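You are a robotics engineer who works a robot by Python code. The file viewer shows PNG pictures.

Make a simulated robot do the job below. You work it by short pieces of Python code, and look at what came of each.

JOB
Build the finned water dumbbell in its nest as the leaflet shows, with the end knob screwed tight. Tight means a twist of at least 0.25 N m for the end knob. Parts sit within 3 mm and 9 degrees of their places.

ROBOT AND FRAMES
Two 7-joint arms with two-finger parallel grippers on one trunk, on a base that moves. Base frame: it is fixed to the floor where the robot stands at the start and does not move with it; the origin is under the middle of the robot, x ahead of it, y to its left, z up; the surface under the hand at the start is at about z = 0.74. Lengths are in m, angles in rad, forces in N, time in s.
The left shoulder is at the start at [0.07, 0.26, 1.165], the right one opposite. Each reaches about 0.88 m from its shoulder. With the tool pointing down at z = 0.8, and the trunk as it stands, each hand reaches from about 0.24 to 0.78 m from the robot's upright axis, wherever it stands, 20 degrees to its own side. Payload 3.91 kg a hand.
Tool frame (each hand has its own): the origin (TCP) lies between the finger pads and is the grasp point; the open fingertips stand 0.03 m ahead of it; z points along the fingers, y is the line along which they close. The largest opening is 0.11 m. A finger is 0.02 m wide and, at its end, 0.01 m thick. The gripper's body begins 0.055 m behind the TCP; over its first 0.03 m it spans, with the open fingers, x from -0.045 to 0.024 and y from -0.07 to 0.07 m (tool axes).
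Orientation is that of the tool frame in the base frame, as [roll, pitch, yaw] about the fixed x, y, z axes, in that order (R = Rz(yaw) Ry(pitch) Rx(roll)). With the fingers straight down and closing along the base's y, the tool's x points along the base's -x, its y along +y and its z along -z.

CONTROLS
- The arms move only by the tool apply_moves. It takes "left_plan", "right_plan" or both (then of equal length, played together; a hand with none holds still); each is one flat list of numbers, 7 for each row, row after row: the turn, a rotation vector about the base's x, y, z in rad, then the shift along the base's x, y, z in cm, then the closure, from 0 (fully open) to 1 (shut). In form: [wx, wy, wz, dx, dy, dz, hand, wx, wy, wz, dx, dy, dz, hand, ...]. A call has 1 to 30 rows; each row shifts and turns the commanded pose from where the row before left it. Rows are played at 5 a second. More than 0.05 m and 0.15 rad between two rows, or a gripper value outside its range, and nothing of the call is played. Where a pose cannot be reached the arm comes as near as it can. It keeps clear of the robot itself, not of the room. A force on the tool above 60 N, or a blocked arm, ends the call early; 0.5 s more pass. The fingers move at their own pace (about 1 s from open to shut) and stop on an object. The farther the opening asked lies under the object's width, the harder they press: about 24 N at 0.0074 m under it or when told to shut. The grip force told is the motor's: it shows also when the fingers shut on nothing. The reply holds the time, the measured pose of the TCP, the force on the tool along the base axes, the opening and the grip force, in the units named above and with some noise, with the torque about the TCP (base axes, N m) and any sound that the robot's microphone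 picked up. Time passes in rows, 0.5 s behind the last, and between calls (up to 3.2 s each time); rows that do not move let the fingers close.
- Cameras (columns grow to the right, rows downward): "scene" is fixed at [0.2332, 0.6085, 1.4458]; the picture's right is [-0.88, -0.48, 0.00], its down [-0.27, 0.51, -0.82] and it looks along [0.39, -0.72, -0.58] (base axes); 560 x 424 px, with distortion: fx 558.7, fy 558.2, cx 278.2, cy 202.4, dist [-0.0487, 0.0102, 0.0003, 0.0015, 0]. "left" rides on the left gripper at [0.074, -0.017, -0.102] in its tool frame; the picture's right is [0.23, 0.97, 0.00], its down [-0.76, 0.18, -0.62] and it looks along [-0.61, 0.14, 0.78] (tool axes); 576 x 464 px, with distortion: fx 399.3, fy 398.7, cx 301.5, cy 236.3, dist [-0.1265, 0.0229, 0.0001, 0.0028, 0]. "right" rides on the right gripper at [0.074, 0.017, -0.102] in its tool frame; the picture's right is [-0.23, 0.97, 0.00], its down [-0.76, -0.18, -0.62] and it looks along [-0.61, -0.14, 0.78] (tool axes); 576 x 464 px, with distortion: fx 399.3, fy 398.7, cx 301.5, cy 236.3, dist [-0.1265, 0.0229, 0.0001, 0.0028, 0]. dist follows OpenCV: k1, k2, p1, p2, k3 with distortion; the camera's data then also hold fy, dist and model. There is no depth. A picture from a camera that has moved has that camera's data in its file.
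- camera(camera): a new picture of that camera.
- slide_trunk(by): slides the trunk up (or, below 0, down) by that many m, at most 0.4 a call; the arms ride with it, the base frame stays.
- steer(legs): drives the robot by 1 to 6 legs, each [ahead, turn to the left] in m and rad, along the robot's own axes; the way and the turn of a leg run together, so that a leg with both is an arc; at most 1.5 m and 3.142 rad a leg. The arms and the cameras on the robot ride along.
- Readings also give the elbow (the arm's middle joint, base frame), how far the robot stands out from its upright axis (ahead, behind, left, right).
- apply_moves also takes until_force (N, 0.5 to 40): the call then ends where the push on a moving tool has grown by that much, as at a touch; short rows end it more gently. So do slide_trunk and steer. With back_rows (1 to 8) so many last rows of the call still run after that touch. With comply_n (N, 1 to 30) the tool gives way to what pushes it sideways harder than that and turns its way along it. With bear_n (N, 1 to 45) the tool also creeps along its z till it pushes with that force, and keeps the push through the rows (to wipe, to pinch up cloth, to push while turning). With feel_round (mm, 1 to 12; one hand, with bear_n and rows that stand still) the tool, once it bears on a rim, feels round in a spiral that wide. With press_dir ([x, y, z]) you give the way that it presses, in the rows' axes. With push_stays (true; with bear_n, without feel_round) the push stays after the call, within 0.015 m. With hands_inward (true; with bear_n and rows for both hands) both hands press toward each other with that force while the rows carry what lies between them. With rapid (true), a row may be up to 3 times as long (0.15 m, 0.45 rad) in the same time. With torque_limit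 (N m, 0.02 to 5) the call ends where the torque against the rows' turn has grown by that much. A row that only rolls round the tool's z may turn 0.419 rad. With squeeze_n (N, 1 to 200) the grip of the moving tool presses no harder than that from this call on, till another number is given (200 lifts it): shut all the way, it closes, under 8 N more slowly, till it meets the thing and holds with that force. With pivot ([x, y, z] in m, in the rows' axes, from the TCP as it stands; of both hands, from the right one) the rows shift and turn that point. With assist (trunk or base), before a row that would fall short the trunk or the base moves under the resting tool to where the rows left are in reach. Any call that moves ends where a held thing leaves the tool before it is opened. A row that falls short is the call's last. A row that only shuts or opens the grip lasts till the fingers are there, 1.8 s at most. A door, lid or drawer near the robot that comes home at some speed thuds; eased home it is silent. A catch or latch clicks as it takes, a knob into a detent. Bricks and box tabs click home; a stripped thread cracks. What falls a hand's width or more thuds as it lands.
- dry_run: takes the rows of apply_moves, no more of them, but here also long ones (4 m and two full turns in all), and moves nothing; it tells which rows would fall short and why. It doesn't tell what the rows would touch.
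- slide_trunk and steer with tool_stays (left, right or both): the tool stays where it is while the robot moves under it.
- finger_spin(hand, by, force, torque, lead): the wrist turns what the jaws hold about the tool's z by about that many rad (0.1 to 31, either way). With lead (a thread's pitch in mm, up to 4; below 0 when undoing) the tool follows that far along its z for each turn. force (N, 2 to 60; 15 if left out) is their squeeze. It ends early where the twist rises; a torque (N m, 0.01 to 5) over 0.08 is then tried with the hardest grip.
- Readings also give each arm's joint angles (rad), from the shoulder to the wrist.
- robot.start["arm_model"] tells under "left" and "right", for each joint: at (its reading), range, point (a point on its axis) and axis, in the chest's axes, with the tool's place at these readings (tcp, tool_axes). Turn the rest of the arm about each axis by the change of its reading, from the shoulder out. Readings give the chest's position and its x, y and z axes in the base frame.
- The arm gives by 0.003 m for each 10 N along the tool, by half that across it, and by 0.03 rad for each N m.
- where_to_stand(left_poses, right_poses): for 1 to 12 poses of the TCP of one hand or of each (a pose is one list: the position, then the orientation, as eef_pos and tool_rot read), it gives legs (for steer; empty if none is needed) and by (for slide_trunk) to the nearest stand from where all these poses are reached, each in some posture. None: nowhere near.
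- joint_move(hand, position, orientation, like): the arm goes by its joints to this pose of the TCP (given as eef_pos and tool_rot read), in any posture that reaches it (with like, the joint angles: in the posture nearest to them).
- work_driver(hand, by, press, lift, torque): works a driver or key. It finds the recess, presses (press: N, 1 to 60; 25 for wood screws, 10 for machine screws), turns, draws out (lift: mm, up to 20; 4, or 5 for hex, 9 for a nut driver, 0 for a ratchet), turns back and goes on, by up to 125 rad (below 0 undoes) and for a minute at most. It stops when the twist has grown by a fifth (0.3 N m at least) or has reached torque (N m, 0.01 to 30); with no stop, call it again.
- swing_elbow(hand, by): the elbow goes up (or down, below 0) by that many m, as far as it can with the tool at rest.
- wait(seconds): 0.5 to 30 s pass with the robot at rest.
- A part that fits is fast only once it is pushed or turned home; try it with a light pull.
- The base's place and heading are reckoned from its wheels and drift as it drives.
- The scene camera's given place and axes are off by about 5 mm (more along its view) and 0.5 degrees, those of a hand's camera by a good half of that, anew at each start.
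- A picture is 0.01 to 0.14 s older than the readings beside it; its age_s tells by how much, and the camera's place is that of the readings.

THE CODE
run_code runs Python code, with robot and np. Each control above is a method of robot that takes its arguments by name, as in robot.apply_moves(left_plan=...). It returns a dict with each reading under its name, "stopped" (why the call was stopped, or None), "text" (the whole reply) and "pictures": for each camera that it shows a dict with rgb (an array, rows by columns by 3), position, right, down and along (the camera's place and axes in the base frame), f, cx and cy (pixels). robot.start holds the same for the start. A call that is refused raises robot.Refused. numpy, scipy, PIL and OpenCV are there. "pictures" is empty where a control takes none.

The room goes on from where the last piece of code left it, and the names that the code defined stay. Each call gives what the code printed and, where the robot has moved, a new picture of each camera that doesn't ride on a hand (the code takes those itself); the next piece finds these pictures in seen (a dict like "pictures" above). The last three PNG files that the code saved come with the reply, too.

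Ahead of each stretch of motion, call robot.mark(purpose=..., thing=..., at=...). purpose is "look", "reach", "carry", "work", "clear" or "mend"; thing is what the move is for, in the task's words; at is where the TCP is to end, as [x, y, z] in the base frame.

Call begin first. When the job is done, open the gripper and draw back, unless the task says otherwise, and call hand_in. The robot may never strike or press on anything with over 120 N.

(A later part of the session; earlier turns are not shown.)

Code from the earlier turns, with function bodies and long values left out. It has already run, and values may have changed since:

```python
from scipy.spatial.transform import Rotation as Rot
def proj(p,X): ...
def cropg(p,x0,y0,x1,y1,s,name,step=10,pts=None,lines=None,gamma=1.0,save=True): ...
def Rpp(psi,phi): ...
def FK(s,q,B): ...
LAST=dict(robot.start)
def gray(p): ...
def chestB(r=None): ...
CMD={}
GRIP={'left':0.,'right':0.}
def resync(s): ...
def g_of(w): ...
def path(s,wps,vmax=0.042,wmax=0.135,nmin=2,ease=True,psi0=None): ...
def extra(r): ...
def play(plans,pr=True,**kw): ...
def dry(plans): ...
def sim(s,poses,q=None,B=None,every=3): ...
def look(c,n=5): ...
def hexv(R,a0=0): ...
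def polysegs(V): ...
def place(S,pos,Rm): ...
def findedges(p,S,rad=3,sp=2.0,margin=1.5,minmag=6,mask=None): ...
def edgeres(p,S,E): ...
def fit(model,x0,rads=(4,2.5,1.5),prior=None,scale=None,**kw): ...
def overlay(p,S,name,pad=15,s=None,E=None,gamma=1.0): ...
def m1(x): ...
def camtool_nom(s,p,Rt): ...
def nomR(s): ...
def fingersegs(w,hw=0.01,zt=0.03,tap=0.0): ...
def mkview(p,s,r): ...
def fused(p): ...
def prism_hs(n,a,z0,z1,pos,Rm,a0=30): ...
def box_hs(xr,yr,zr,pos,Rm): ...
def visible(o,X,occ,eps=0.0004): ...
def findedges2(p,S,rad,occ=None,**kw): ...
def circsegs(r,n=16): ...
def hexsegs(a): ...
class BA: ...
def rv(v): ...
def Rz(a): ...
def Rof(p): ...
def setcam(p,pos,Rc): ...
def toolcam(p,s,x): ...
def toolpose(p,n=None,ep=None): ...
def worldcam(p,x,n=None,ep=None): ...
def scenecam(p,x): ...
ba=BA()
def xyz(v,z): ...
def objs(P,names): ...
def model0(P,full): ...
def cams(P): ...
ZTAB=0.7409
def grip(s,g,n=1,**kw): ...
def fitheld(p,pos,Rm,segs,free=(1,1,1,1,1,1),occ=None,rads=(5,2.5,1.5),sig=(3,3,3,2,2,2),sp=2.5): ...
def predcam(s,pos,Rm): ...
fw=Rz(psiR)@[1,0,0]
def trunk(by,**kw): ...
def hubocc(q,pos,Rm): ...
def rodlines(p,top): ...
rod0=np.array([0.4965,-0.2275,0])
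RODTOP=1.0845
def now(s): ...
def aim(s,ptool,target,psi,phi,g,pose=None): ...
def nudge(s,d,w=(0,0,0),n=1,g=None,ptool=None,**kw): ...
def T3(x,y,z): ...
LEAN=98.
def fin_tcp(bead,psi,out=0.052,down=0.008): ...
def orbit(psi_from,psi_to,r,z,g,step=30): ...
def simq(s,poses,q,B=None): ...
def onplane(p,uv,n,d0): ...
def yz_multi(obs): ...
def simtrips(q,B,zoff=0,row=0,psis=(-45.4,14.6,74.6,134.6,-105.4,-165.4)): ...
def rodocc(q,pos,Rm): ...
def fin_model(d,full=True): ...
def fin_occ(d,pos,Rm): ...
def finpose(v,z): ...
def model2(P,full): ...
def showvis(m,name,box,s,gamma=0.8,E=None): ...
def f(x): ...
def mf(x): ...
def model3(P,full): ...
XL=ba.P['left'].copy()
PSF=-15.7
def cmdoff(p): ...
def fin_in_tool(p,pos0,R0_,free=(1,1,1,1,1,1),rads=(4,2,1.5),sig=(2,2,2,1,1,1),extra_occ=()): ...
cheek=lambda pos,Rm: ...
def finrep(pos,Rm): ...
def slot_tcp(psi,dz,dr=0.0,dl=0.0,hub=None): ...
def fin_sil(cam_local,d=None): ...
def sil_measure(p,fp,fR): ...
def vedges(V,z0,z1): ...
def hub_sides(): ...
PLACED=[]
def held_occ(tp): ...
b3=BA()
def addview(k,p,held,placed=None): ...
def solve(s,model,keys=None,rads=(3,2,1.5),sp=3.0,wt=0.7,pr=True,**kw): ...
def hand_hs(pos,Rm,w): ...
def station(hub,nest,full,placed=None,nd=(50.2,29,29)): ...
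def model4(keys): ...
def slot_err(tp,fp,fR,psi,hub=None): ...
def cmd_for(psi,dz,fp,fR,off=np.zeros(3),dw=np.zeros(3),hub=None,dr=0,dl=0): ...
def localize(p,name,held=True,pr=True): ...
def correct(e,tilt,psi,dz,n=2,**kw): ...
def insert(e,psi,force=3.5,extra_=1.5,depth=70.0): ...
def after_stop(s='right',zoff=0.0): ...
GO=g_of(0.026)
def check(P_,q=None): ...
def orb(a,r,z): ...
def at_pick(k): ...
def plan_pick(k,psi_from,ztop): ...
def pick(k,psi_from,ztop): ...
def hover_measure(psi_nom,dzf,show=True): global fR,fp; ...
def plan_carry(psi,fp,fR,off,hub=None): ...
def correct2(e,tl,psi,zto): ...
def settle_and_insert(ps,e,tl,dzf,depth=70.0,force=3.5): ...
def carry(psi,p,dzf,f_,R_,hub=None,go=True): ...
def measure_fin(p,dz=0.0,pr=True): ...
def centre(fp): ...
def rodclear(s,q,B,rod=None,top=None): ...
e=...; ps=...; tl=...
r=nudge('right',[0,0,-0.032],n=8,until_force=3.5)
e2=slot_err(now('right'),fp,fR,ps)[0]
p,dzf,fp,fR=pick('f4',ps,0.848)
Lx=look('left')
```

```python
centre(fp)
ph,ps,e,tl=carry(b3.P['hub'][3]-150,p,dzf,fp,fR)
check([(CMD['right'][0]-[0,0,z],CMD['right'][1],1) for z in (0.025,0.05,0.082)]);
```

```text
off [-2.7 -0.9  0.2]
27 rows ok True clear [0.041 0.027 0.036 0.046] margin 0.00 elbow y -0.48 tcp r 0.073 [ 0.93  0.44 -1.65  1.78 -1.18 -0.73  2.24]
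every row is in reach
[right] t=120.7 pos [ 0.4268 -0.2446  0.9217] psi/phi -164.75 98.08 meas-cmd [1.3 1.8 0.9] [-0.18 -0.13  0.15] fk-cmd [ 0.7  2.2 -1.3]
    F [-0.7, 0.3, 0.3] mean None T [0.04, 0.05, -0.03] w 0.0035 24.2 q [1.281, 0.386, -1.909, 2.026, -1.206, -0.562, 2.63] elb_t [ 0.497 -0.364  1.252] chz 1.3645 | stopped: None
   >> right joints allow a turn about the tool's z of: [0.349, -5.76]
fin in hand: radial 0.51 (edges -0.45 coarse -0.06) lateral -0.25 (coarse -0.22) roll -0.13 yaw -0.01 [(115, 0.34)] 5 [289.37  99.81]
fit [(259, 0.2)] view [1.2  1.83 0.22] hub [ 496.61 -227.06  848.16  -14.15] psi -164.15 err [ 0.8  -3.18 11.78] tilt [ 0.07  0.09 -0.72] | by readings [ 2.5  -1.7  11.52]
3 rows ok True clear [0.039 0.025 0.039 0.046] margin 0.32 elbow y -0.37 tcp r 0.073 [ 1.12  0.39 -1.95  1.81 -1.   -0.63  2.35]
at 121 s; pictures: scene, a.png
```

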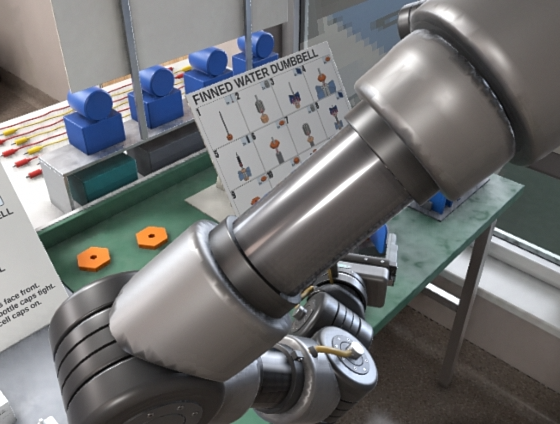

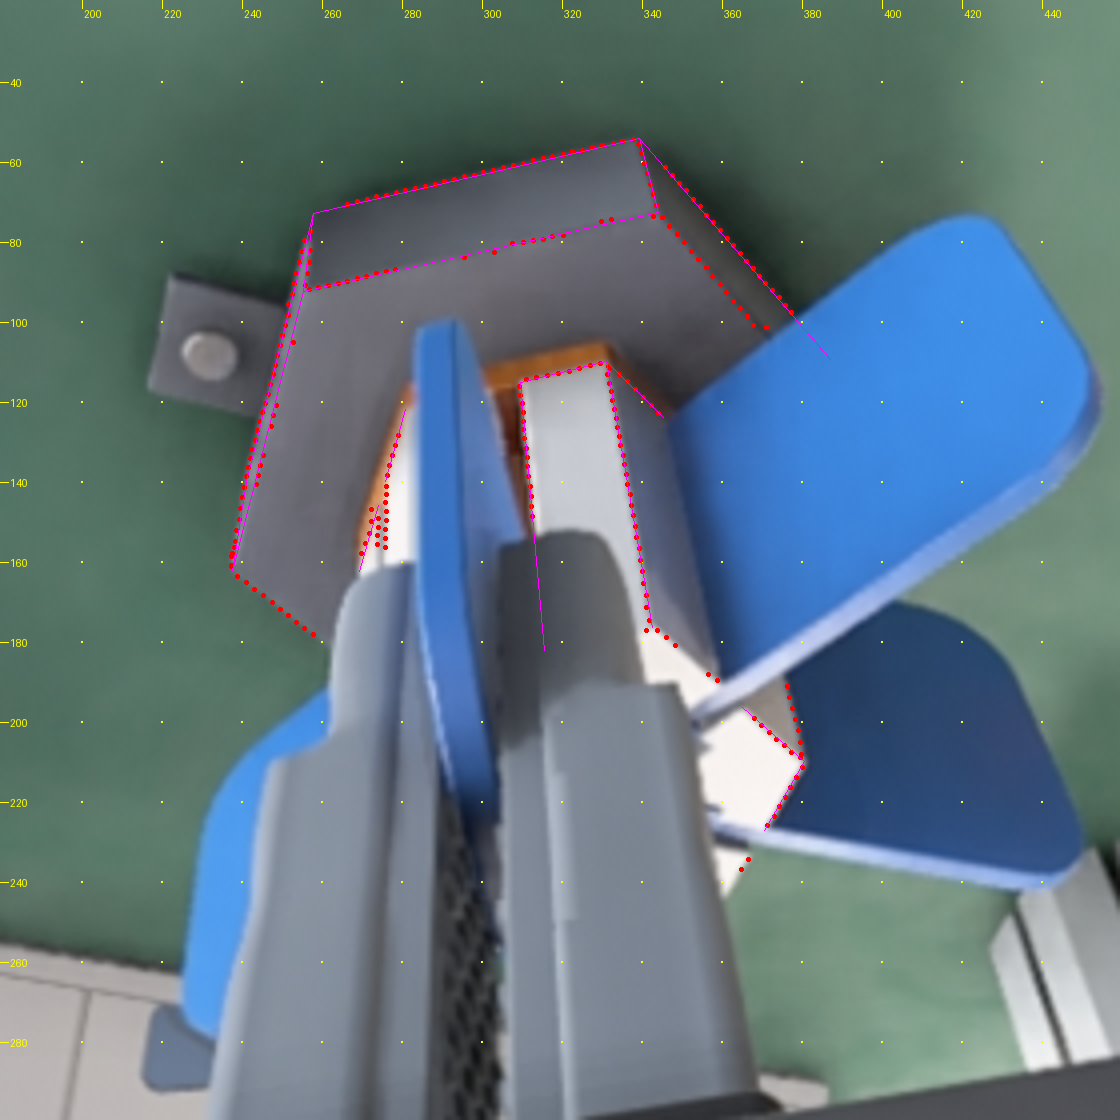

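```python
def settle_and_insert(ps,e,tl,dzf,depth=70.0,force=3.5):
    e=e.copy()
    if abs(e[1])>1.4: e[1]-=0.75*np.sign(e[1])
    correct2(e,tl,ps,3.0); ph,ps,e,tl=hover_measure(ps,dzf)
    if abs(e[0])>0.7 or abs(e[1])>1.0:
        correct2(e*[0.7,0.7,1],tl*0,ps,1.2); ph,ps,e,tl=hover_measure(ps,dzf)
    r=insert(e*[0.7,0.7,1],ps,force=force,depth=depth)
    p=look('right'); e2,_=slot_err(toolpose(p),fp,fR,ps); print('end',np.round(e2,2),'sil',sil_measure(p,fp,fR),'clear',np.round(rodclear('right',np.array(LAST['right_joint angles']),chestB()),3))
    if r['stopped']: after_stop()
    return ps,e2
ps,e2=settle_and_insert(ps,e,tl,dzf)
Lx=look('left'); cropg(Lx,150,0,450,240,4,'b.png',gamma=0.8);
if e2[2]<-69:
    PLACED.append((ps,0.8478))
    p,dzf,fp,fR=pick('f5',ps,0.848)
    _=carry(b3.P['hub'][3]-90,p,dzf,fp,fR,go=False)
```

```text
fin in hand: radial 0.53 (edges 1.21 coarse -0.06) lateral -0.27 (coarse -0.30) roll 0.10 yaw 0.06 [(135, 0.47)] 5 [288.84  99.93]
fit [(279, 0.17)] view [0.01 1.38 0.19] hub [ 496.62 -227.12  848.15  -14.09] psi -164.09 err [0.46 0.45 3.53] tilt [ 0.24  0.15 -0.18] | by readings [0.86 1.82 3.33]
[right] t=126.4 pos [ 0.4276 -0.2466  0.8401] psi/phi -164.35 98.25 meas-cmd [0.3 2.  3.1] [-0.13 -0.3  -0.02] fk-cmd [0.2 1.6 2.8]
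    F [-0.5, 0.5, 0.2] mean None T [0.03, -0.03, 0.01] w 0.0035 23.9 q [1.122, 0.389, -1.953, 1.805, -0.997, -0.632, 2.342] elb_t [ 0.473 -0.364  1.2  ] chz 1.3658 | stopped: stopped in row 20 (right hand): the force on the tool changed by as much as was asked; the commanded pose now lies on the row's line, as far along as the tool got
   >> right joints allow a turn about the tool's z of: [0.698, -5.585]
   >> stopped in row 20 (right hand): the force on the tool changed by as much as was asked; the commanded pose now lies on the row's line, as far along as the tool got
end [  2.13   0.36 -68.79] sil (0.3170422279541146, 5, array([288.9 ,  99.86])) clear [0.038 0.026 0.037 0.045]
at 126 s; pictures: scene, a.png, b.png
```

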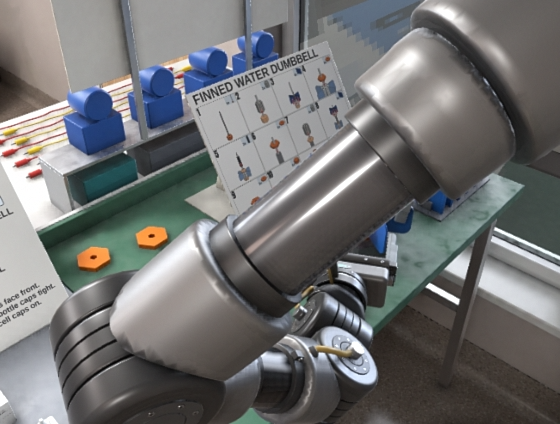

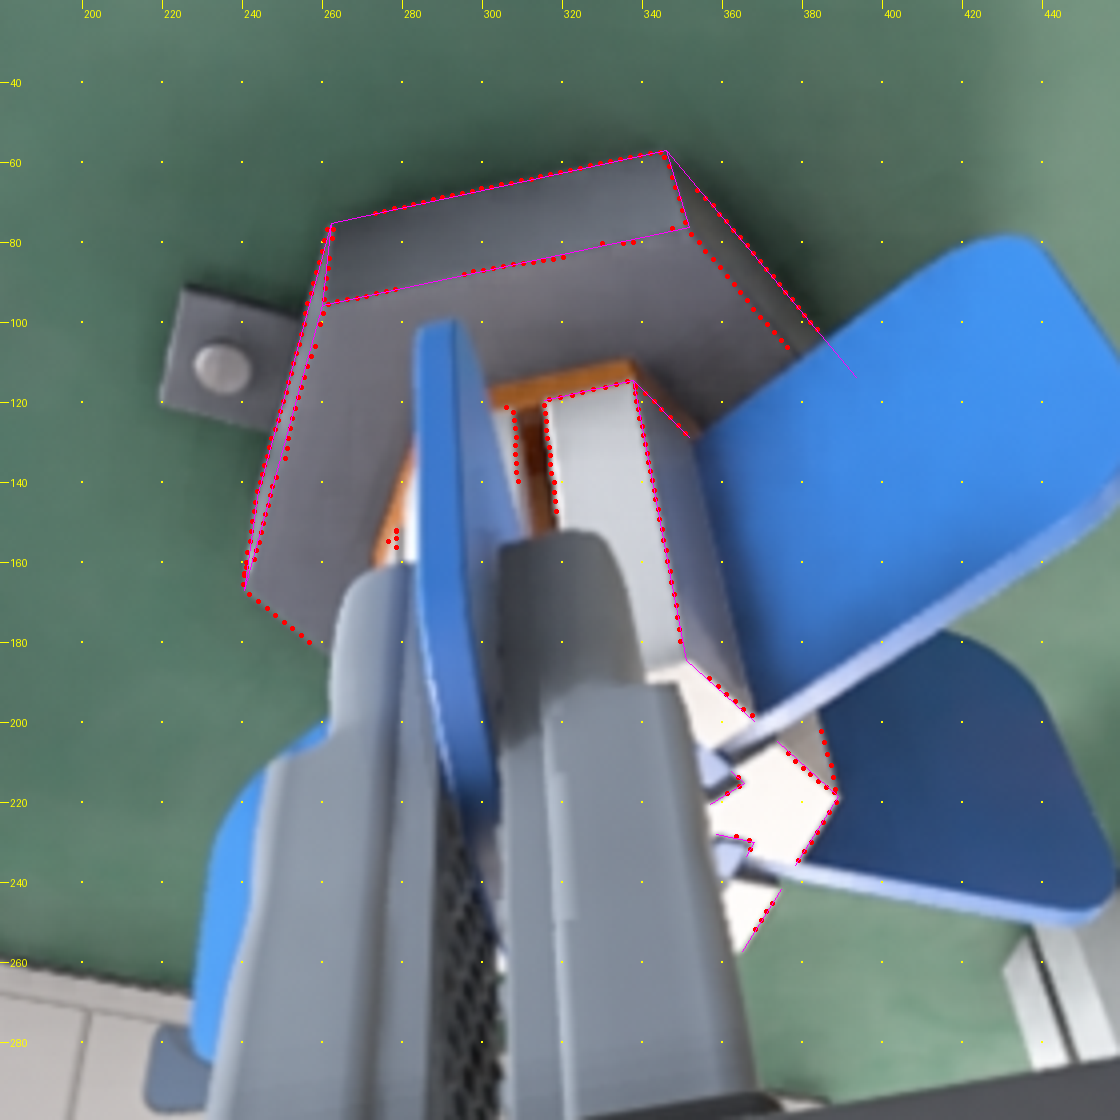

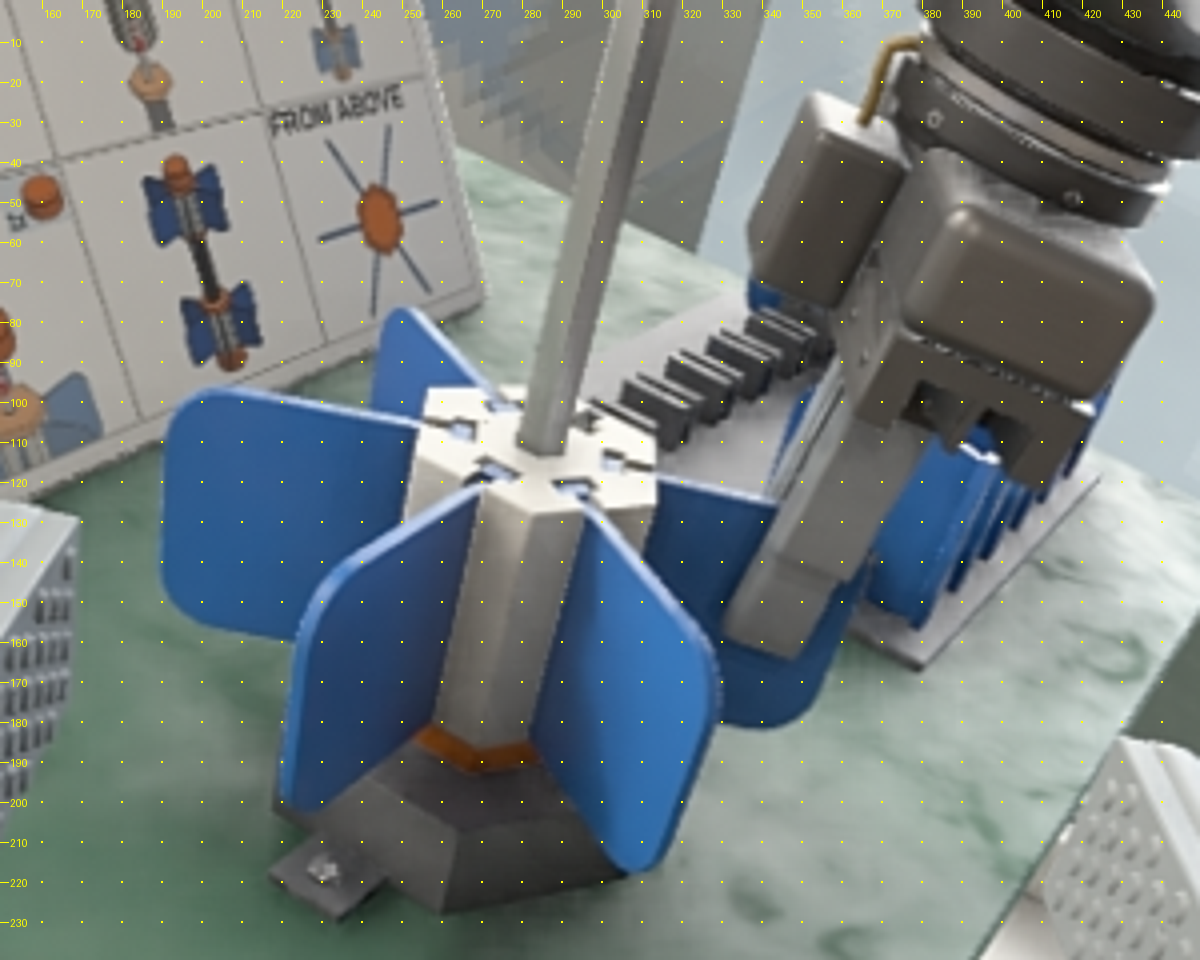

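```python
PLACED.append((ps,0.8478)); OFFPICK=np.array([-0.0008,-0.0012,0.0])
p,dzf,fp,fR=pick('f5',ps,0.848)
_=carry(b3.P['hub'][3]-90,p,dzf,fp,fR,go=False)
Lx=look('left'); cropg(Lx,150,0,450,240,4,'b.png',gamma=0.8);
```

```text
27 rows ok True clear [0.039 0.026 0.037 0.045] margin 0.11 elbow y -0.49 tcp r 0.072 [ 1.23  0.49 -2.45  0.7  -0.69  0.53 -1.  ]
[right] t=132.8 pos [ 0.4795 -0.6058  0.8067] psi/phi -15.74 98.02 meas-cmd [1.  2.2 0.1] [ 0.31 -0.07 -0.04] fk-cmd [2.8 2.3 1.1]
    F [0.3, 0.7, 0.6] mean None T [-0.05, 0.0, 0.03] w 0.0263 0.1 q [1.161, 0.476, -2.236, 0.571, -0.869, 0.475, -1.206] elb_t [ 0.463 -0.403  1.209] chz 1.3676 | stopped: None
   >> right joints allow a turn about the tool's z of: [4.538, -2.094]
fin: bead top [-54.77  -0.11   7.33] bead bottom centre [-52.47  -0.43 -61.89] tilt [-0.26  0.04 -0.02]
fin in hand: radial -0.46 (edges 0.26 coarse -0.86) lateral -0.49 (coarse -0.92) roll -0.06 yaw -0.10 [(280, 0.33)] 5 [290.33 100.8 ]
off [-2.9 -1.9 -0.7]
20 rows ok True clear [0.083 0.065 0.032 0.046] margin 0.22 elbow y -0.49 tcp r 0.073 [ 1.05  0.5  -1.7   1.55 -1.04 -0.36  0.93]
every row is in reach
at 133 s; pictures: scene, b.png
```

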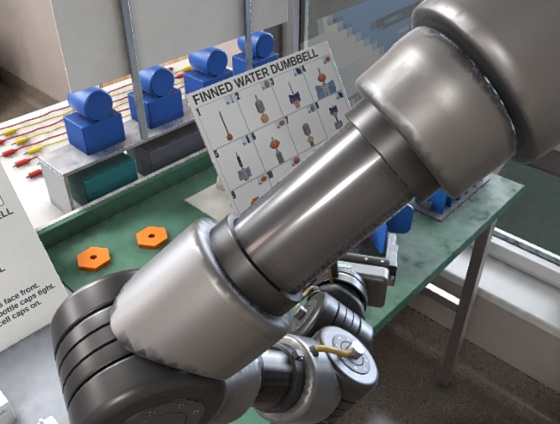

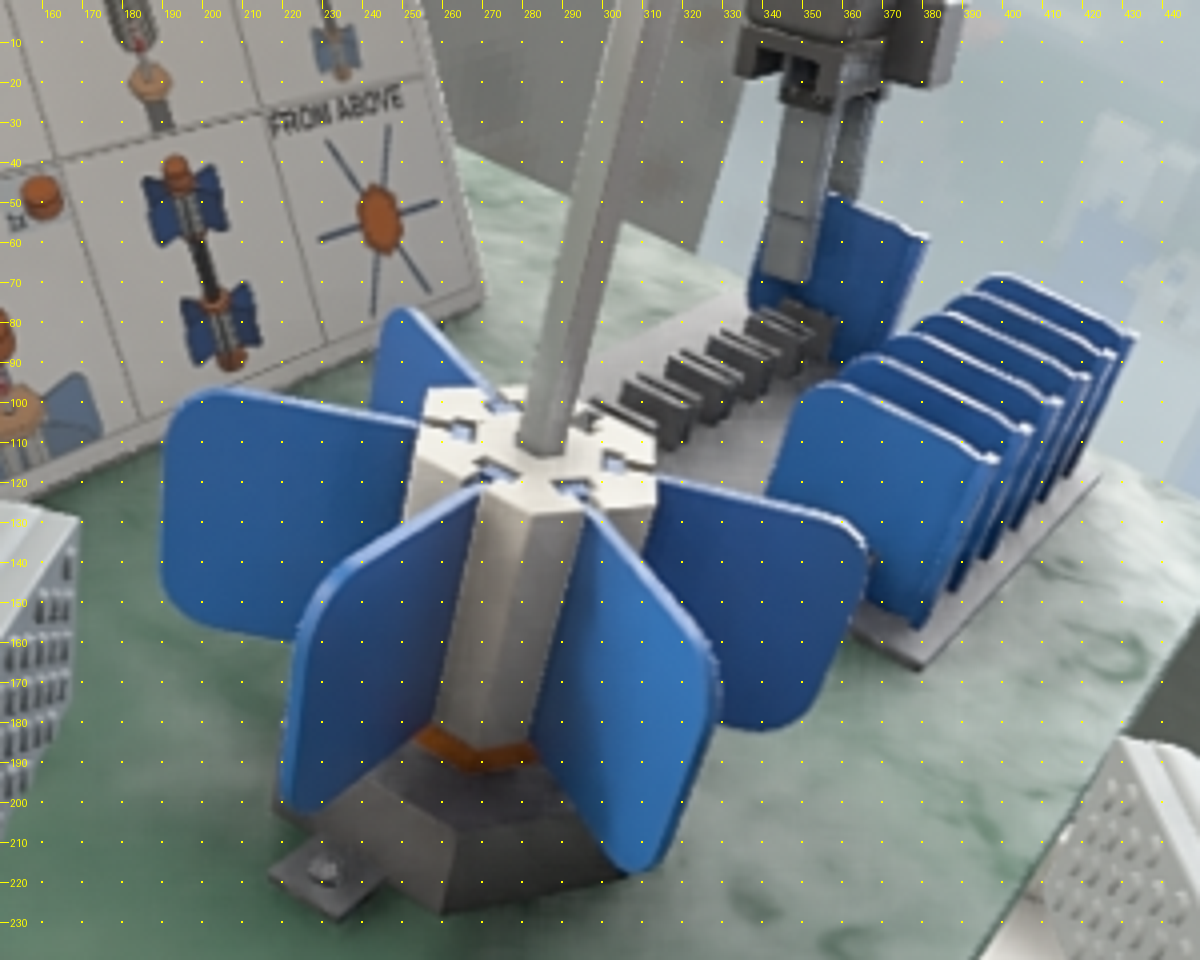

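```python
centre(fp)
ph,ps,e,tl=carry(b3.P['hub'][3]-90,p,dzf,fp,fR)
if max(abs(e[:2]))<4 and b3.q[0][1]<0.3:
    ps,e2=settle_and_insert(ps,e,tl,dzf)
Lx=look('left'); cropg(Lx,150,0,450,240,4,'b.png',gamma=0.8);
```

```text
off [-2.9 -1.9 -0.7]
20 rows ok True clear [0.083 0.065 0.032 0.046] margin 0.22 elbow y -0.49 tcp r 0.073 [ 1.05  0.5  -1.7   1.55 -1.04 -0.36  0.93]
every row is in reach
[right] t=137.4 pos [ 0.4786 -0.2972  0.9204] psi/phi -104.12 98.08 meas-cmd [ 2.2  0.8 -0.4] [ 0.05 -0.11 -0.03] fk-cmd [ 2.   1.5 -0.2]
    F [0.9, -0.7, -0.6] mean None T [0.01, -0.01, 0.0] w 0.0034 24.4 q [1.204, 0.536, -1.679, 1.763, -1.199, -0.309, 1.138] elb_t [ 0.467 -0.417  1.246] chz 1.3679 | stopped: None
   >> right joints allow a turn about the tool's z of: [1.92, -4.363]
fin in hand: radial -0.88 (edges -2.06 coarse -1.28) lateral 2.24 (coarse 2.12) roll 0.03 yaw -0.03 [(51, 0.71)] 5 [283.97 103.41]
fit [(229, 0.19)] view [ 0.23  0.78 -0.17] hub [ 496.64 -227.13  848.17  -14.73] psi -104.73 err [ 0.11  1.43 10.73] tilt [0.04 0.05 0.64] | by readings [ 0.96  1.41 10.87]
fin in hand: radial -0.62 (edges -0.56 coarse -0.86) lateral -0.02 (coarse -0.24) roll -0.05 yaw 0.04 [(109, 0.22)] 5 [289.24 101.53]
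fit [(218, 0.19)] view [ 1.15  0.63 -0.12] hub [ 496.76 -227.16  848.2   -14.9 ] psi -104.90 err [ 0.33 -1.93  2.47] tilt [-0.18  0.02  0.41] | by readings [ 1.27 -2.91  2.56]
fin in hand: radial -0.62 (edges -0.68 coarse -0.86) lateral 0.03 (coarse -0.21) roll -0.01 yaw 0.02 [(110, 0.17)] 5 [289.1  101.54]
fit [(222, 0.18)] view [ 0.14  0.45 -0.09] hub [ 496.75 -227.22  848.2   -14.91] psi -104.91 err [ 0.09 -0.65  2.2 ] tilt [-0.01  0.03  0.39] | by readings [ 0.58 -0.66  2.28]
[right] t=143.5 pos [ 0.4783 -0.297   0.8389] psi/phi -104.54 97.96 meas-cmd [1.1 0.7 0.8] [0.   0.15 0.06] fk-cmd [0.7 1.6 1.5]
    F [0.1, 0.0, 0.2] mean None T [0.04, 0.01, -0.01] w 0.0034 24.4 q [1.063, 0.489, -1.716, 1.55, -1.037, -0.356, 0.946] elb_t [ 0.453 -0.401  1.195] chz 1.3679 | stopped: stopped in row 19 (right hand): the force on the tool changed by as much as was asked; the commanded pose now lies on the row's line, as far along as the tool got
   >> right joints allow a turn about the tool's z of: [2.269, -4.189]
   >> stopped in row 19 (right hand): the force on the tool changed by as much as was asked; the commanded pose now lies on the row's line, as far along as the tool got
end [  1.39  -0.75 -70.6 ] sil (0.28460573892080493, 5, array([289.08, 101.52])) clear [0.081 0.062 0.033 0.044]
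at 143 s; pictures: scene, a.png, b.png
```

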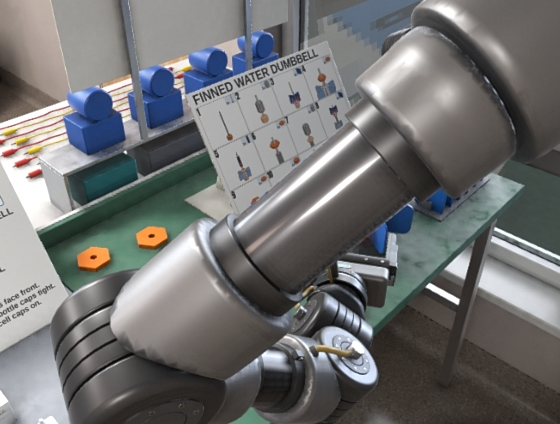

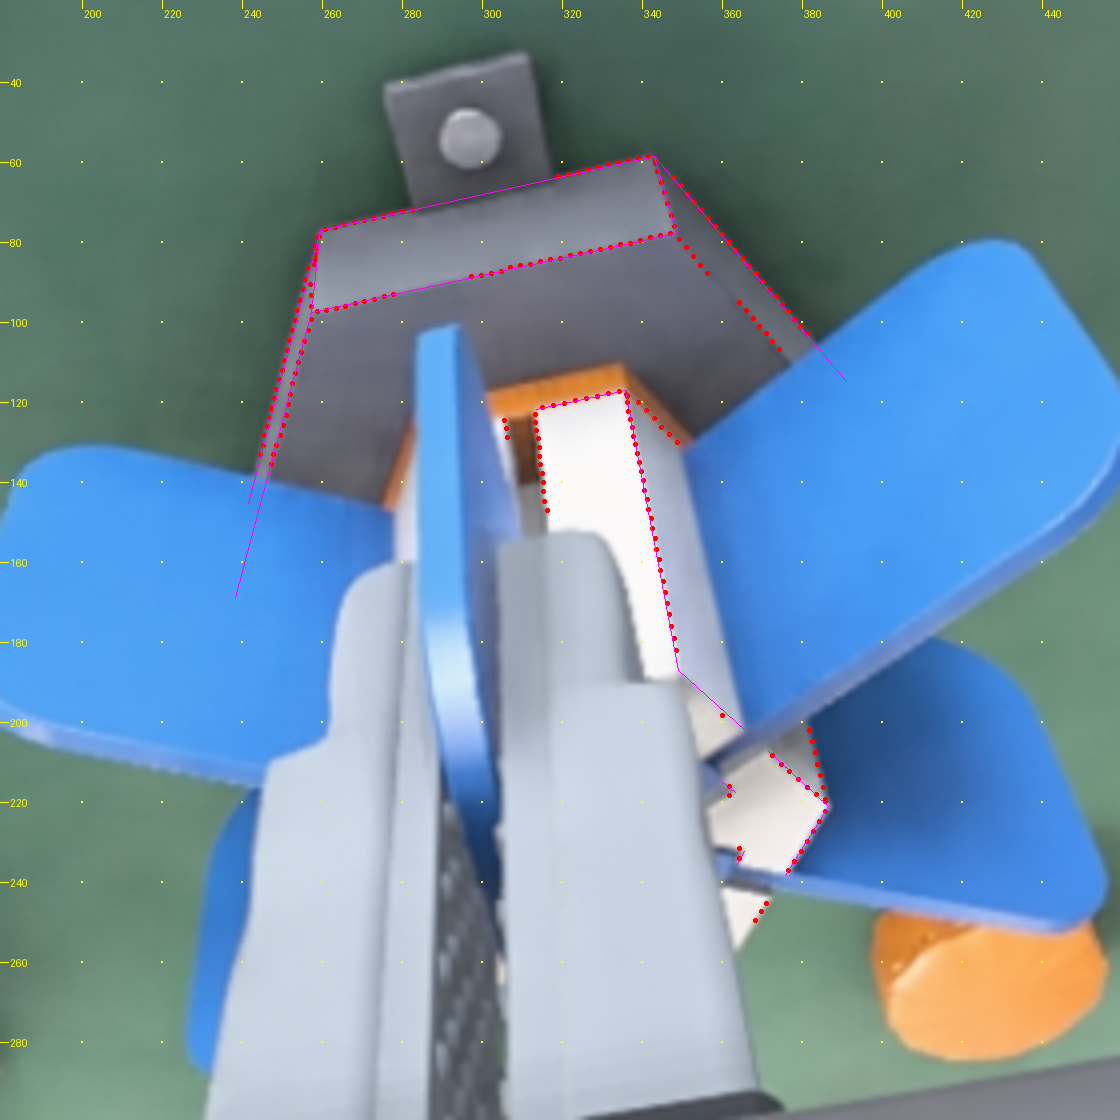

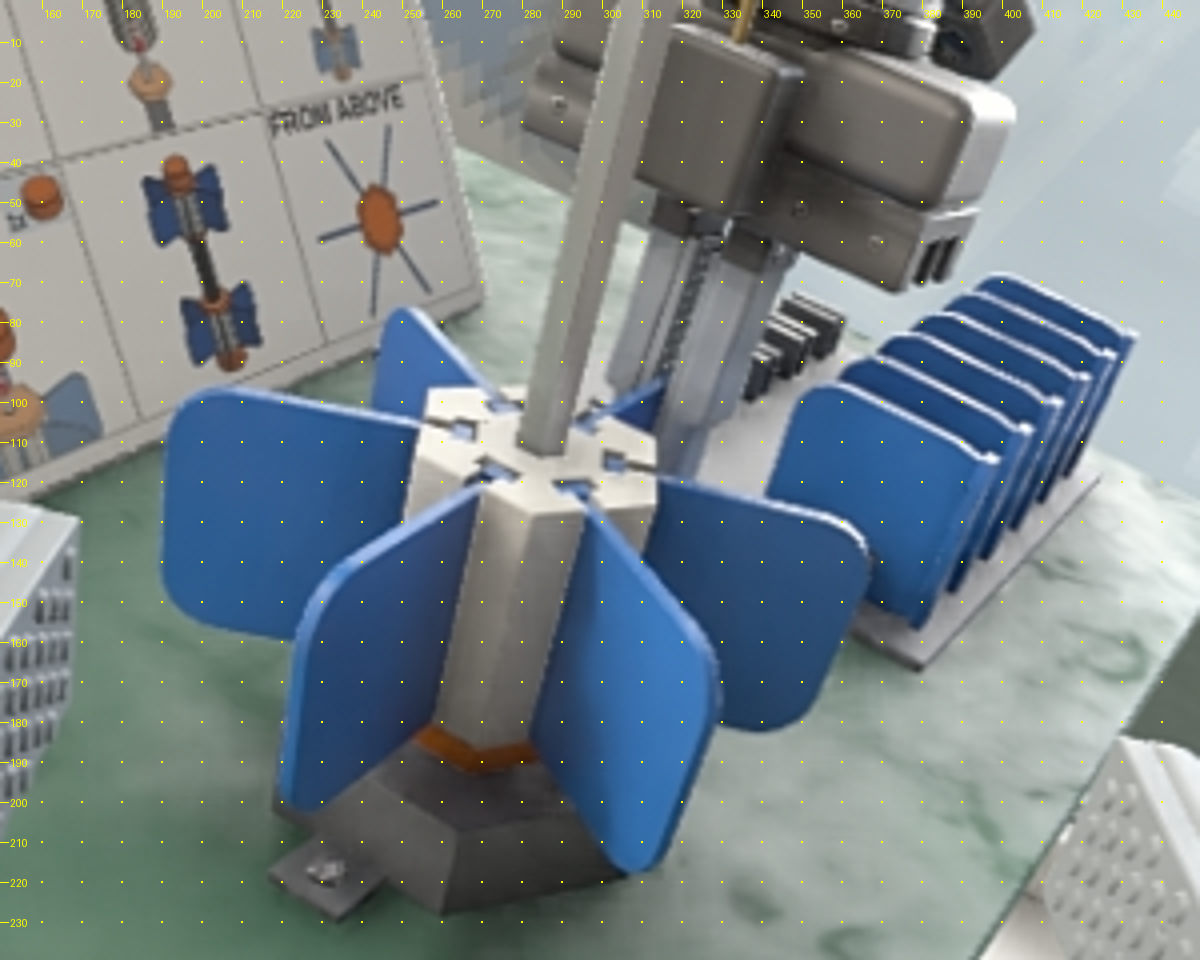

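```python
PLACED.append((ps,0.8478))
p0,Rm=CMD['right']; u=Rz(ps)@[1,0,0]
park=T3(0.56,-0.36,1.06)
rows=[(p0,Rm,GO),(p0+[0,0,0.015],Rm,GO),(p0+[0,0,0.038]+0.002*u,Rm,GO)]; sv=CMD['right']; CMD['right']=rows[-1][:2]; GRIP['right']=GO
rows+=path('right',[(p0+[0,0,0.075]+0.02*u,ps+5,LEAN,GO),(park,PSF,LEAN,GO)],ease=True); CMD['right']=sv
check(rows)
robot.mark(purpose='clear',thing='fin',at=[float(v) for v in park])
play({'right':rows})
PH=0.010
def plate_tcp(c,psi,phi,zbot,gap=0.0015):
    """TCP for a plate whose centre is at c (xy) and underside at zbot; the pads' low corner stands gap above its underside"""
    Rm=Rpp(psi,phi); f_=Rz(psi)@[1,0,0]; a=np.radians(phi); h=PH-gap
    ahead=(h/np.tan(a)-h*np.tan(a))/3
    return np.r_[c[:2],zbot+gap]+ahead*f_-Rm@[-0.01,0,0.03]
pl1=ba.P['p1'][:2]/1000; psi1=ba.P['p1'][2]-60
gp=plate_tcp(pl1,psi1,35,ZTAB); print(gp)
GP=g_of(0.080)
resync('left')
PL=path('left',[(gp+[0,0,0.075]-0.03*(Rz(psi1)@[1,0,0]),psi1-3,31,GP),(gp+[0,0,0.03],psi1,35,GP)],vmax=0.03,wmax=0.1)
PL+=[(gp+[0,0,z],Rpp(psi1,35),GP) for z in (0.018,0.010)]
dry({'left':PL}); sim('left',PL)
```

```text
17 rows ok True clear [0.083 0.064 0.034 0.046] margin 0.00 elbow y -0.51 tcp r 0.073 [ 1.6   0.85 -1.79  1.75 -1.47  0.1  -0.67]
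[right] t=147.6 pos [ 0.4481 -0.492   1.0586] psi/phi -15.91 98.08 meas-cmd [ 0.4  0.7 -1.4] [ 0.27  0.   -0.21] fk-cmd [ 1.5  1.1 -1.2]
    F [0.0, -0.1, -0.4] mean None T [0.0, 0.02, -0.01] w 0.0264 0.1 q [1.78, 0.81, -2.091, 1.777, -1.262, 0.185, -0.623] elb_t [ 0.432 -0.504  1.409] chz 1.3665 | stopped: None
   >> right joints allow a turn about the tool's z of: [3.665, -2.443]
[0.5236 0.0895 0.7678]
11 rows: every row is in reach
0 True [0.412 0.15  0.94 ] [ 0.64  0.87 -2.11  1.97  0.82  0.11 -2.55] elb [0.3  0.54 1.14] j5 [0.27 0.37 0.99] clr 0.330
3 True [0.433 0.218 0.895] [ 0.64  0.95 -2.11  1.94  0.81 -0.09 -2.45] elb [0.29 0.56 1.16] j5 [0.27 0.41 0.99] clr 0.373
6 True [0.471 0.235 0.82 ] [ 0.64  0.84 -2.06  1.74  0.71 -0.29 -2.26] elb [0.31 0.54 1.14] j5 [0.3  0.39 0.95] clr 0.361
9 True [0.483 0.222 0.786] [ 0.61  0.75 -2.04  1.61  0.69 -0.3  -2.19] elb [0.31 0.51 1.12] j5 [0.32 0.37 0.93] clr 0.342
10 True [0.483 0.222 0.778] [ 0.6   0.74 -2.04  1.57  0.69 -0.29 -2.18] elb [0.31 0.51 1.11] j5 [0.32 0.37 0.92] clr 0.342
at 148 s; pictures: scene
```

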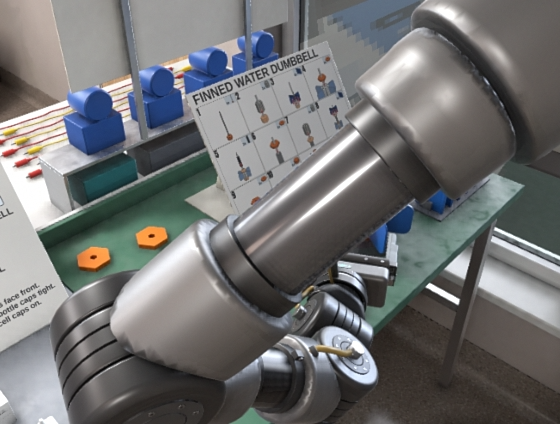

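```python
Lx=look('left'); cropg(Lx,170,50,400,240,5,'b.png',gamma=0.8); Lfins=Lx
robot.mark(purpose='reach',thing='plate',at=[float(v) for v in gp])
play({'left':PL})
L30=look('left')
PA=0.0292; PHOLE=0.0062
PLS=np.r_[hexsegs(PA),hexsegs(PHOLE),hexsegs(PA)-[0,0,PH],vedges(hexv(PA/np.cos(np.pi/6)),-PH,0)]
def plocc(q,pos,Rm): return [prism_hs(6,PA,-PH,0,pos,Rm)]+hand_hs(np.zeros(3),np.eye(3),q['w'])
def plate_in_tool(p,pos0,R0_,sig=(3,3,3,1,1,2),rads=(6,3,1.5)):
    return fitheld(toolcam(p,'left',XL),pos0,R0_,PLS,occ=plocc,sig=sig,rads=rads)
def lev(phi,pos,Rm):
    M=Rpp(0,phi); return np.round(M@pos*1000,2),np.round(np.degrees(Rot.from_matrix(M@Rm).as_rotvec()),2)
t,Rt=toolpose(L30); a,Ra=Rt.T@(np.r_[pl1,ZTAB+PH]-t),Rt.T@Rz(psi1); print(lev(35,a,Ra))
a,Ra=plate_in_tool(L30,a,Ra); print(lev(35,a,Ra),t+Rt@a,fitheld.b.sd)
showvis(fitheld.b.M[0],'a.png',(120,40,480,330),3,E=fitheld.b.Es[0])
```

```text
[left] t=150.3 pos [0.5234 0.0896 0.7776] psi/phi -53.18 34.77 meas-cmd [-0.2  0.1 -0.2] [-0.24 -0.07 -0.18] fk-cmd [-0.   0.9 -0.5]
    F [-0.4, 0.0, 0.3] mean None T [0.01, 0.06, 0.02] w 0.0804 0.1 q [0.595, 0.74, -2.032, 1.562, 0.684, -0.269, -2.178] elb_t [0.31  0.509 1.11 ] chz 1.3673 | stopped: None
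   >> left joints allow a turn about the tool's z of: [1.047, -6.283]
(array([ 17.71,  -0.  , -26.87]), array([0.1 , 0.25, 0.24]))
views: [(264, 0.07)]
(array([ 18.88,   0.48, -27.19]), array([0.26, 0.31, 0.09])) [0.5348 0.0755 0.7506] {'x': array([0.1064, 0.0357, 0.1303, 0.2099, 0.2363, 0.2021])}
at 150 s; pictures: scene, b.png, a.png
```

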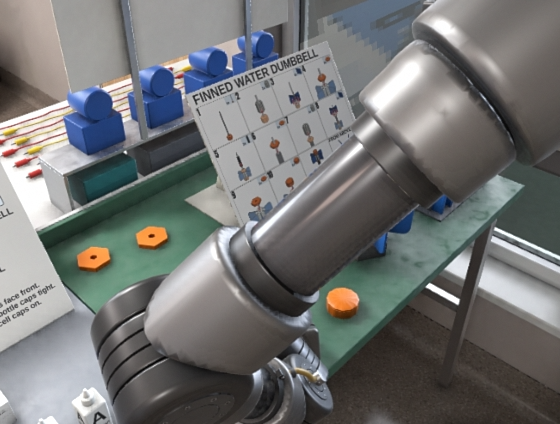

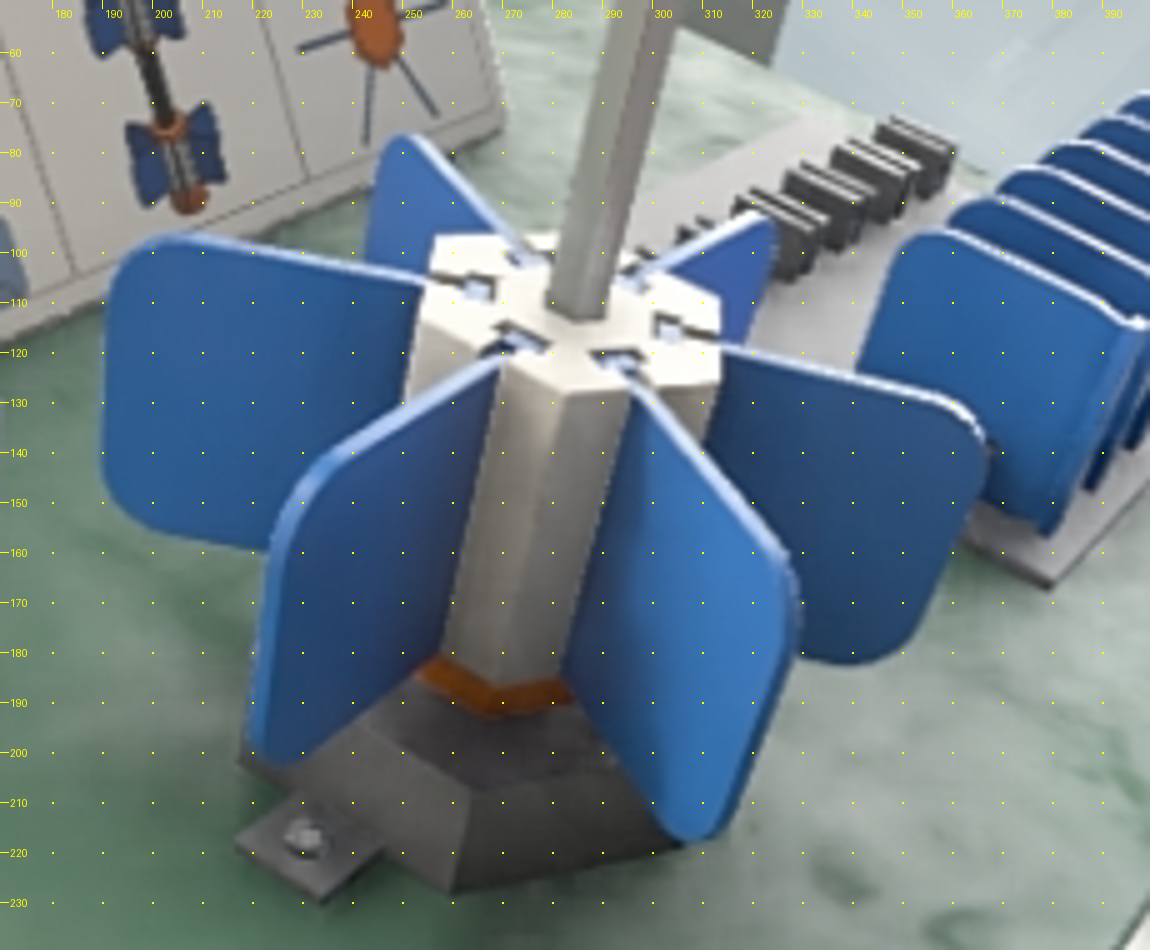

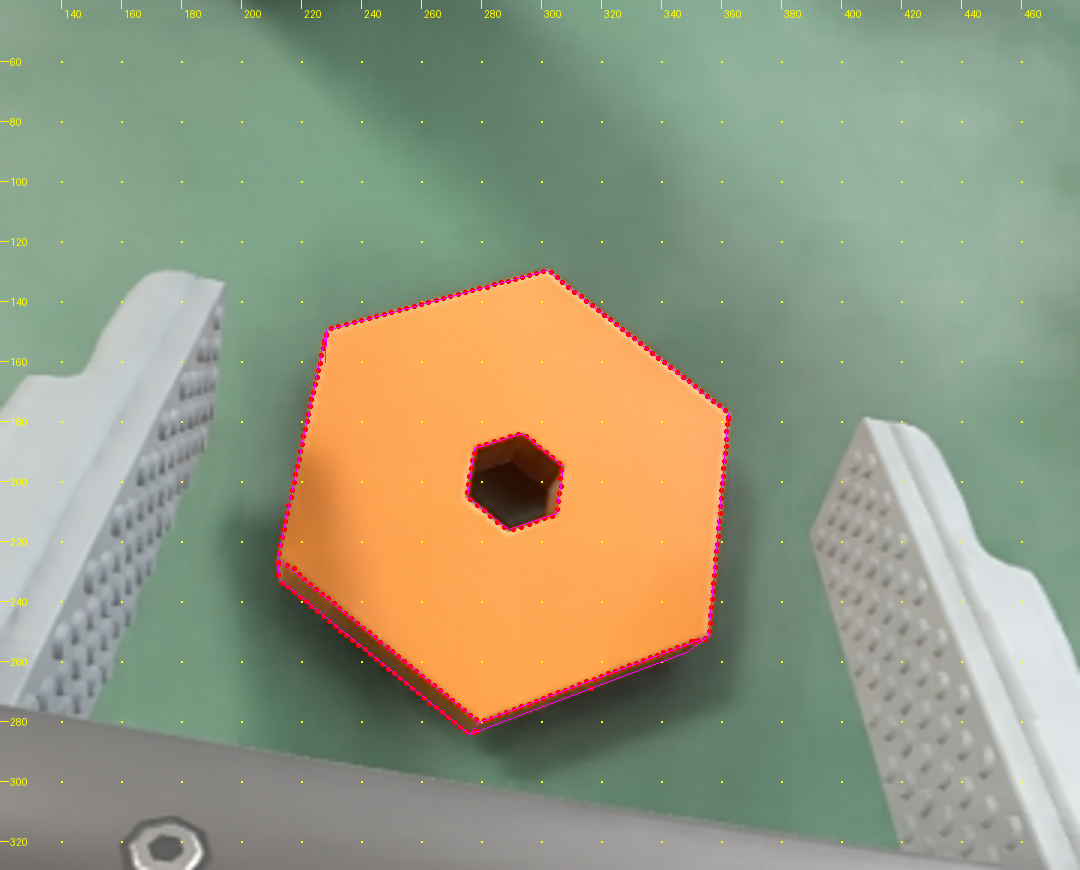

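```python
def plate_final(a,psi,phi,gap=0.0017):
    want=-plate_tcp(np.zeros(2),0,phi,-PH,gap); d=Rpp(0,phi)@a-want; print('final move',np.round(d*1000,1))
    p,Rm=CMD['left']; d=Rz(psi)@d
    r=play({'left':[(p+d*[1,1,0.6],Rm,g_of(0.072)),(p+d,Rm,g_of(0.068))]},until_force=4)
    return r
r=plate_final(a,psi1,35)
r=grip('left',1.0)
L31=look('left'); pp_,pR=plate_in_tool(L31,Rpp(0,35).T@[0.0168,0,-0.0171],Rpp(0,35).T); print(lev(35,pp_,pR))
showvis(fitheld.b.M[0],'a.png',(120,40,480,330),3,E=fitheld.b.Es[0])
rod0=np.array([0.4962,-0.2276,0]); psiR=-75.2
def over_rod(pp_,pR,zbot,h,psi=None):
    Rm=Rz(psiR if psi is None else psi)@pR.T; return rod0+[0,0,zbot+h]-Rm@pp_,Rm
pT,RT=over_rod(pp_,Rpp(0,35).T,RODTOP+0.022,PH)
p0=CMD['left'][0]
PL=path('left',[(p0+[0,0,0.035],psi1,35,1),(0.55*p0+0.45*pT+T3(0.03,0,0.10),-65,35,1),(pT+[0,0,0.008]-0.04*fw,psiR,35,1),(pT,psiR,35,1)],psi0=psi1)
dry({'left':PL}); sim('left',PL)
```

```text
final move [  2.1   0.5 -10.1]
[left] t=151.1 pos [0.5236 0.0882 0.768 ] psi/phi -53.18 34.71 meas-cmd [-1.6  0.   0.3] [-0.28 -0.11 -0.18] fk-cmd [ 0.5 -0.2 -0.1]
    F [-0.2, 0.2, 0.3] mean None T [-0.01, 0.03, 0.01] w 0.0675 0.0 q [0.583, 0.717, -2.025, 1.513, 0.682, -0.25, -2.161] elb_t [0.311 0.499 1.107] chz 1.3673 | stopped: None
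   >> left joints allow a turn about the tool's z of: [1.047, -6.283]
[left] t=152.1 pos [0.5245 0.0876 0.7669] psi/phi -53.06 34.77 meas-cmd [-0.7 -0.6 -0.8] [-0.24 -0.07 -0.06] fk-cmd [-1.1 -0.3 -0.5]
    F [0.3, 0.3, 0.2] mean [0.18, -0.08, 0.14] T [0.01, -0.03, 0.0] w 0.0568 23.6 q [0.581, 0.717, -2.025, 1.515, 0.682, -0.251, -2.162] elb_t [0.311 0.499 1.107] chz 1.3673 | stopped: None
   >> left joints allow a turn about the tool's z of: [1.047, -6.283]
views: [(233, 0.1)]
(array([ 16.28,   0.2 , -16.82]), array([0.17, 0.32, 0.09]))
15 rows: every row is in reach
0 True [0.485 0.221 0.787] [ 0.61  0.75 -2.03  1.61  0.67 -0.3  -2.19] elb [0.31 0.51 1.12] j5 [0.32 0.37 0.93] clr 0.341
3 True [0.498 0.191 0.899] [ 0.8   0.87 -2.02  2.    0.55 -0.52 -2.27] elb [0.34 0.54 1.17] j5 [0.35 0.36 1.03] clr 0.310
6 True [0.524 0.122 0.991] [ 1.05  0.79 -1.98  2.18  0.24 -0.71 -2.06] elb [0.4  0.52 1.22] j5 [0.41 0.31 1.11] clr 0.241
9 True [0.529 0.047 1.08 ] [ 1.37  0.61 -1.96  2.28 -0.15 -0.81 -1.61] elb [0.47 0.46 1.29] j5 [0.46 0.24 1.22] clr 0.178
12 True [ 0.511 -0.046  1.141] [ 1.62  0.29 -1.94  2.26 -0.4  -0.81 -1.15] elb [0.53 0.35 1.37] j5 [0.46 0.14 1.3 ] clr 0.135
14 True [ 0.53  -0.077  1.133] [ 1.6   0.22 -1.93  2.14 -0.39 -0.77 -1.16] elb [0.53 0.33 1.37] j5 [0.48 0.11 1.29] clr 0.104
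at 152 s; pictures: scene, a.png
```

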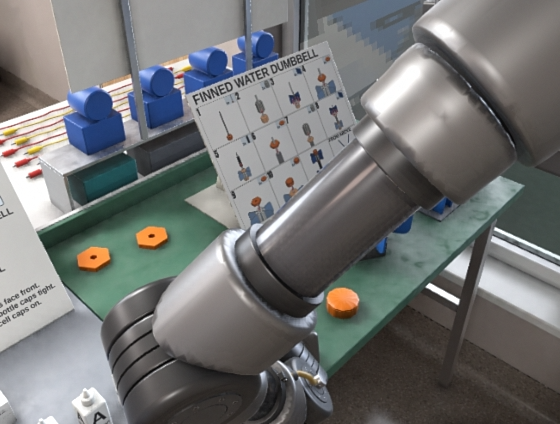

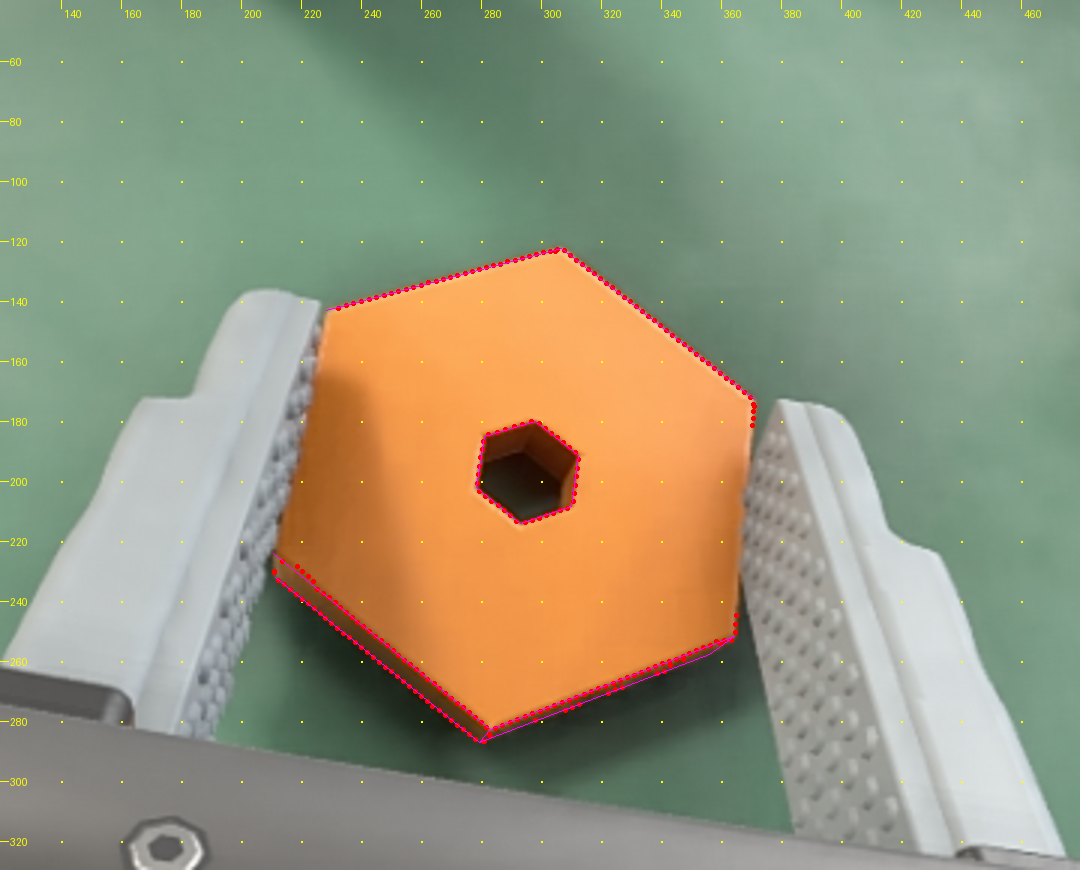

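```python
robot.mark(purpose='carry',thing='plate',at=[float(v) for v in over_rod(pp_,Rpp(0,35).T,0.8483,PH)[0]])
play({'left':PL+[(pT-[0,0,z],RT,1) for z in (0.008,0.014)]})
L32=look('left'); pp_,pR=plate_in_tool(L32,pp_,pR); print(lev(35,pp_,pR))
def rod_err(p,pp_,pR,h):
    t,Rt=toolpose(p); X=t+Rt@(pp_+pR@[0,0,-h]); return np.round((X-rod0-[0,0,RODTOP])*1000,2),np.round(np.degrees(Rot.from_matrix(Rt@pR@Rz(psiR).T).as_rotvec()),2)
print(rod_err(L32,pp_,pR,PH))
q=worldcam(L32,XL); S=place(circsegs(0.0042),rod0+[0,0,RODTOP],np.eye(3))
cropg(q,260,160,330,230,14,'a.png',step=5,lines=[[proj(q,a),proj(q,b)] for a,b in S]);
Rx=look('right'); cropg(Rx,0,0,576,330,2,'b.png',step=20);
```

```text
[left] t=155.9 pos [ 0.4891 -0.2102  1.1192] psi/phi -75.02 34.88 meas-cmd [-2.7  1.7 -0.1] [-0.13  0.02  0.18] fk-cmd [-2.4  1.5  0.2]
    F [-0.6, 0.2, -1.2] mean None T [0.01, -0.01, 0.0] w 0.0568 23.8 q [1.58, 0.223, -1.963, 2.138, -0.332, -0.785, -1.206] elb_t [0.528 0.328 1.358] chz 1.3652 | stopped: None
   >> left joints allow a turn about the tool's z of: [1.92, -4.363]
views: [(255, 0.21)]
(array([ 16.55,   0.32, -17.02]), array([-0.25,  0.78,  0.19]))
(array([-1.91,  1.59,  7.42]), array([0.47, 0.46, 0.33]))
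at 156 s; pictures: scene, a.png, b.png
```

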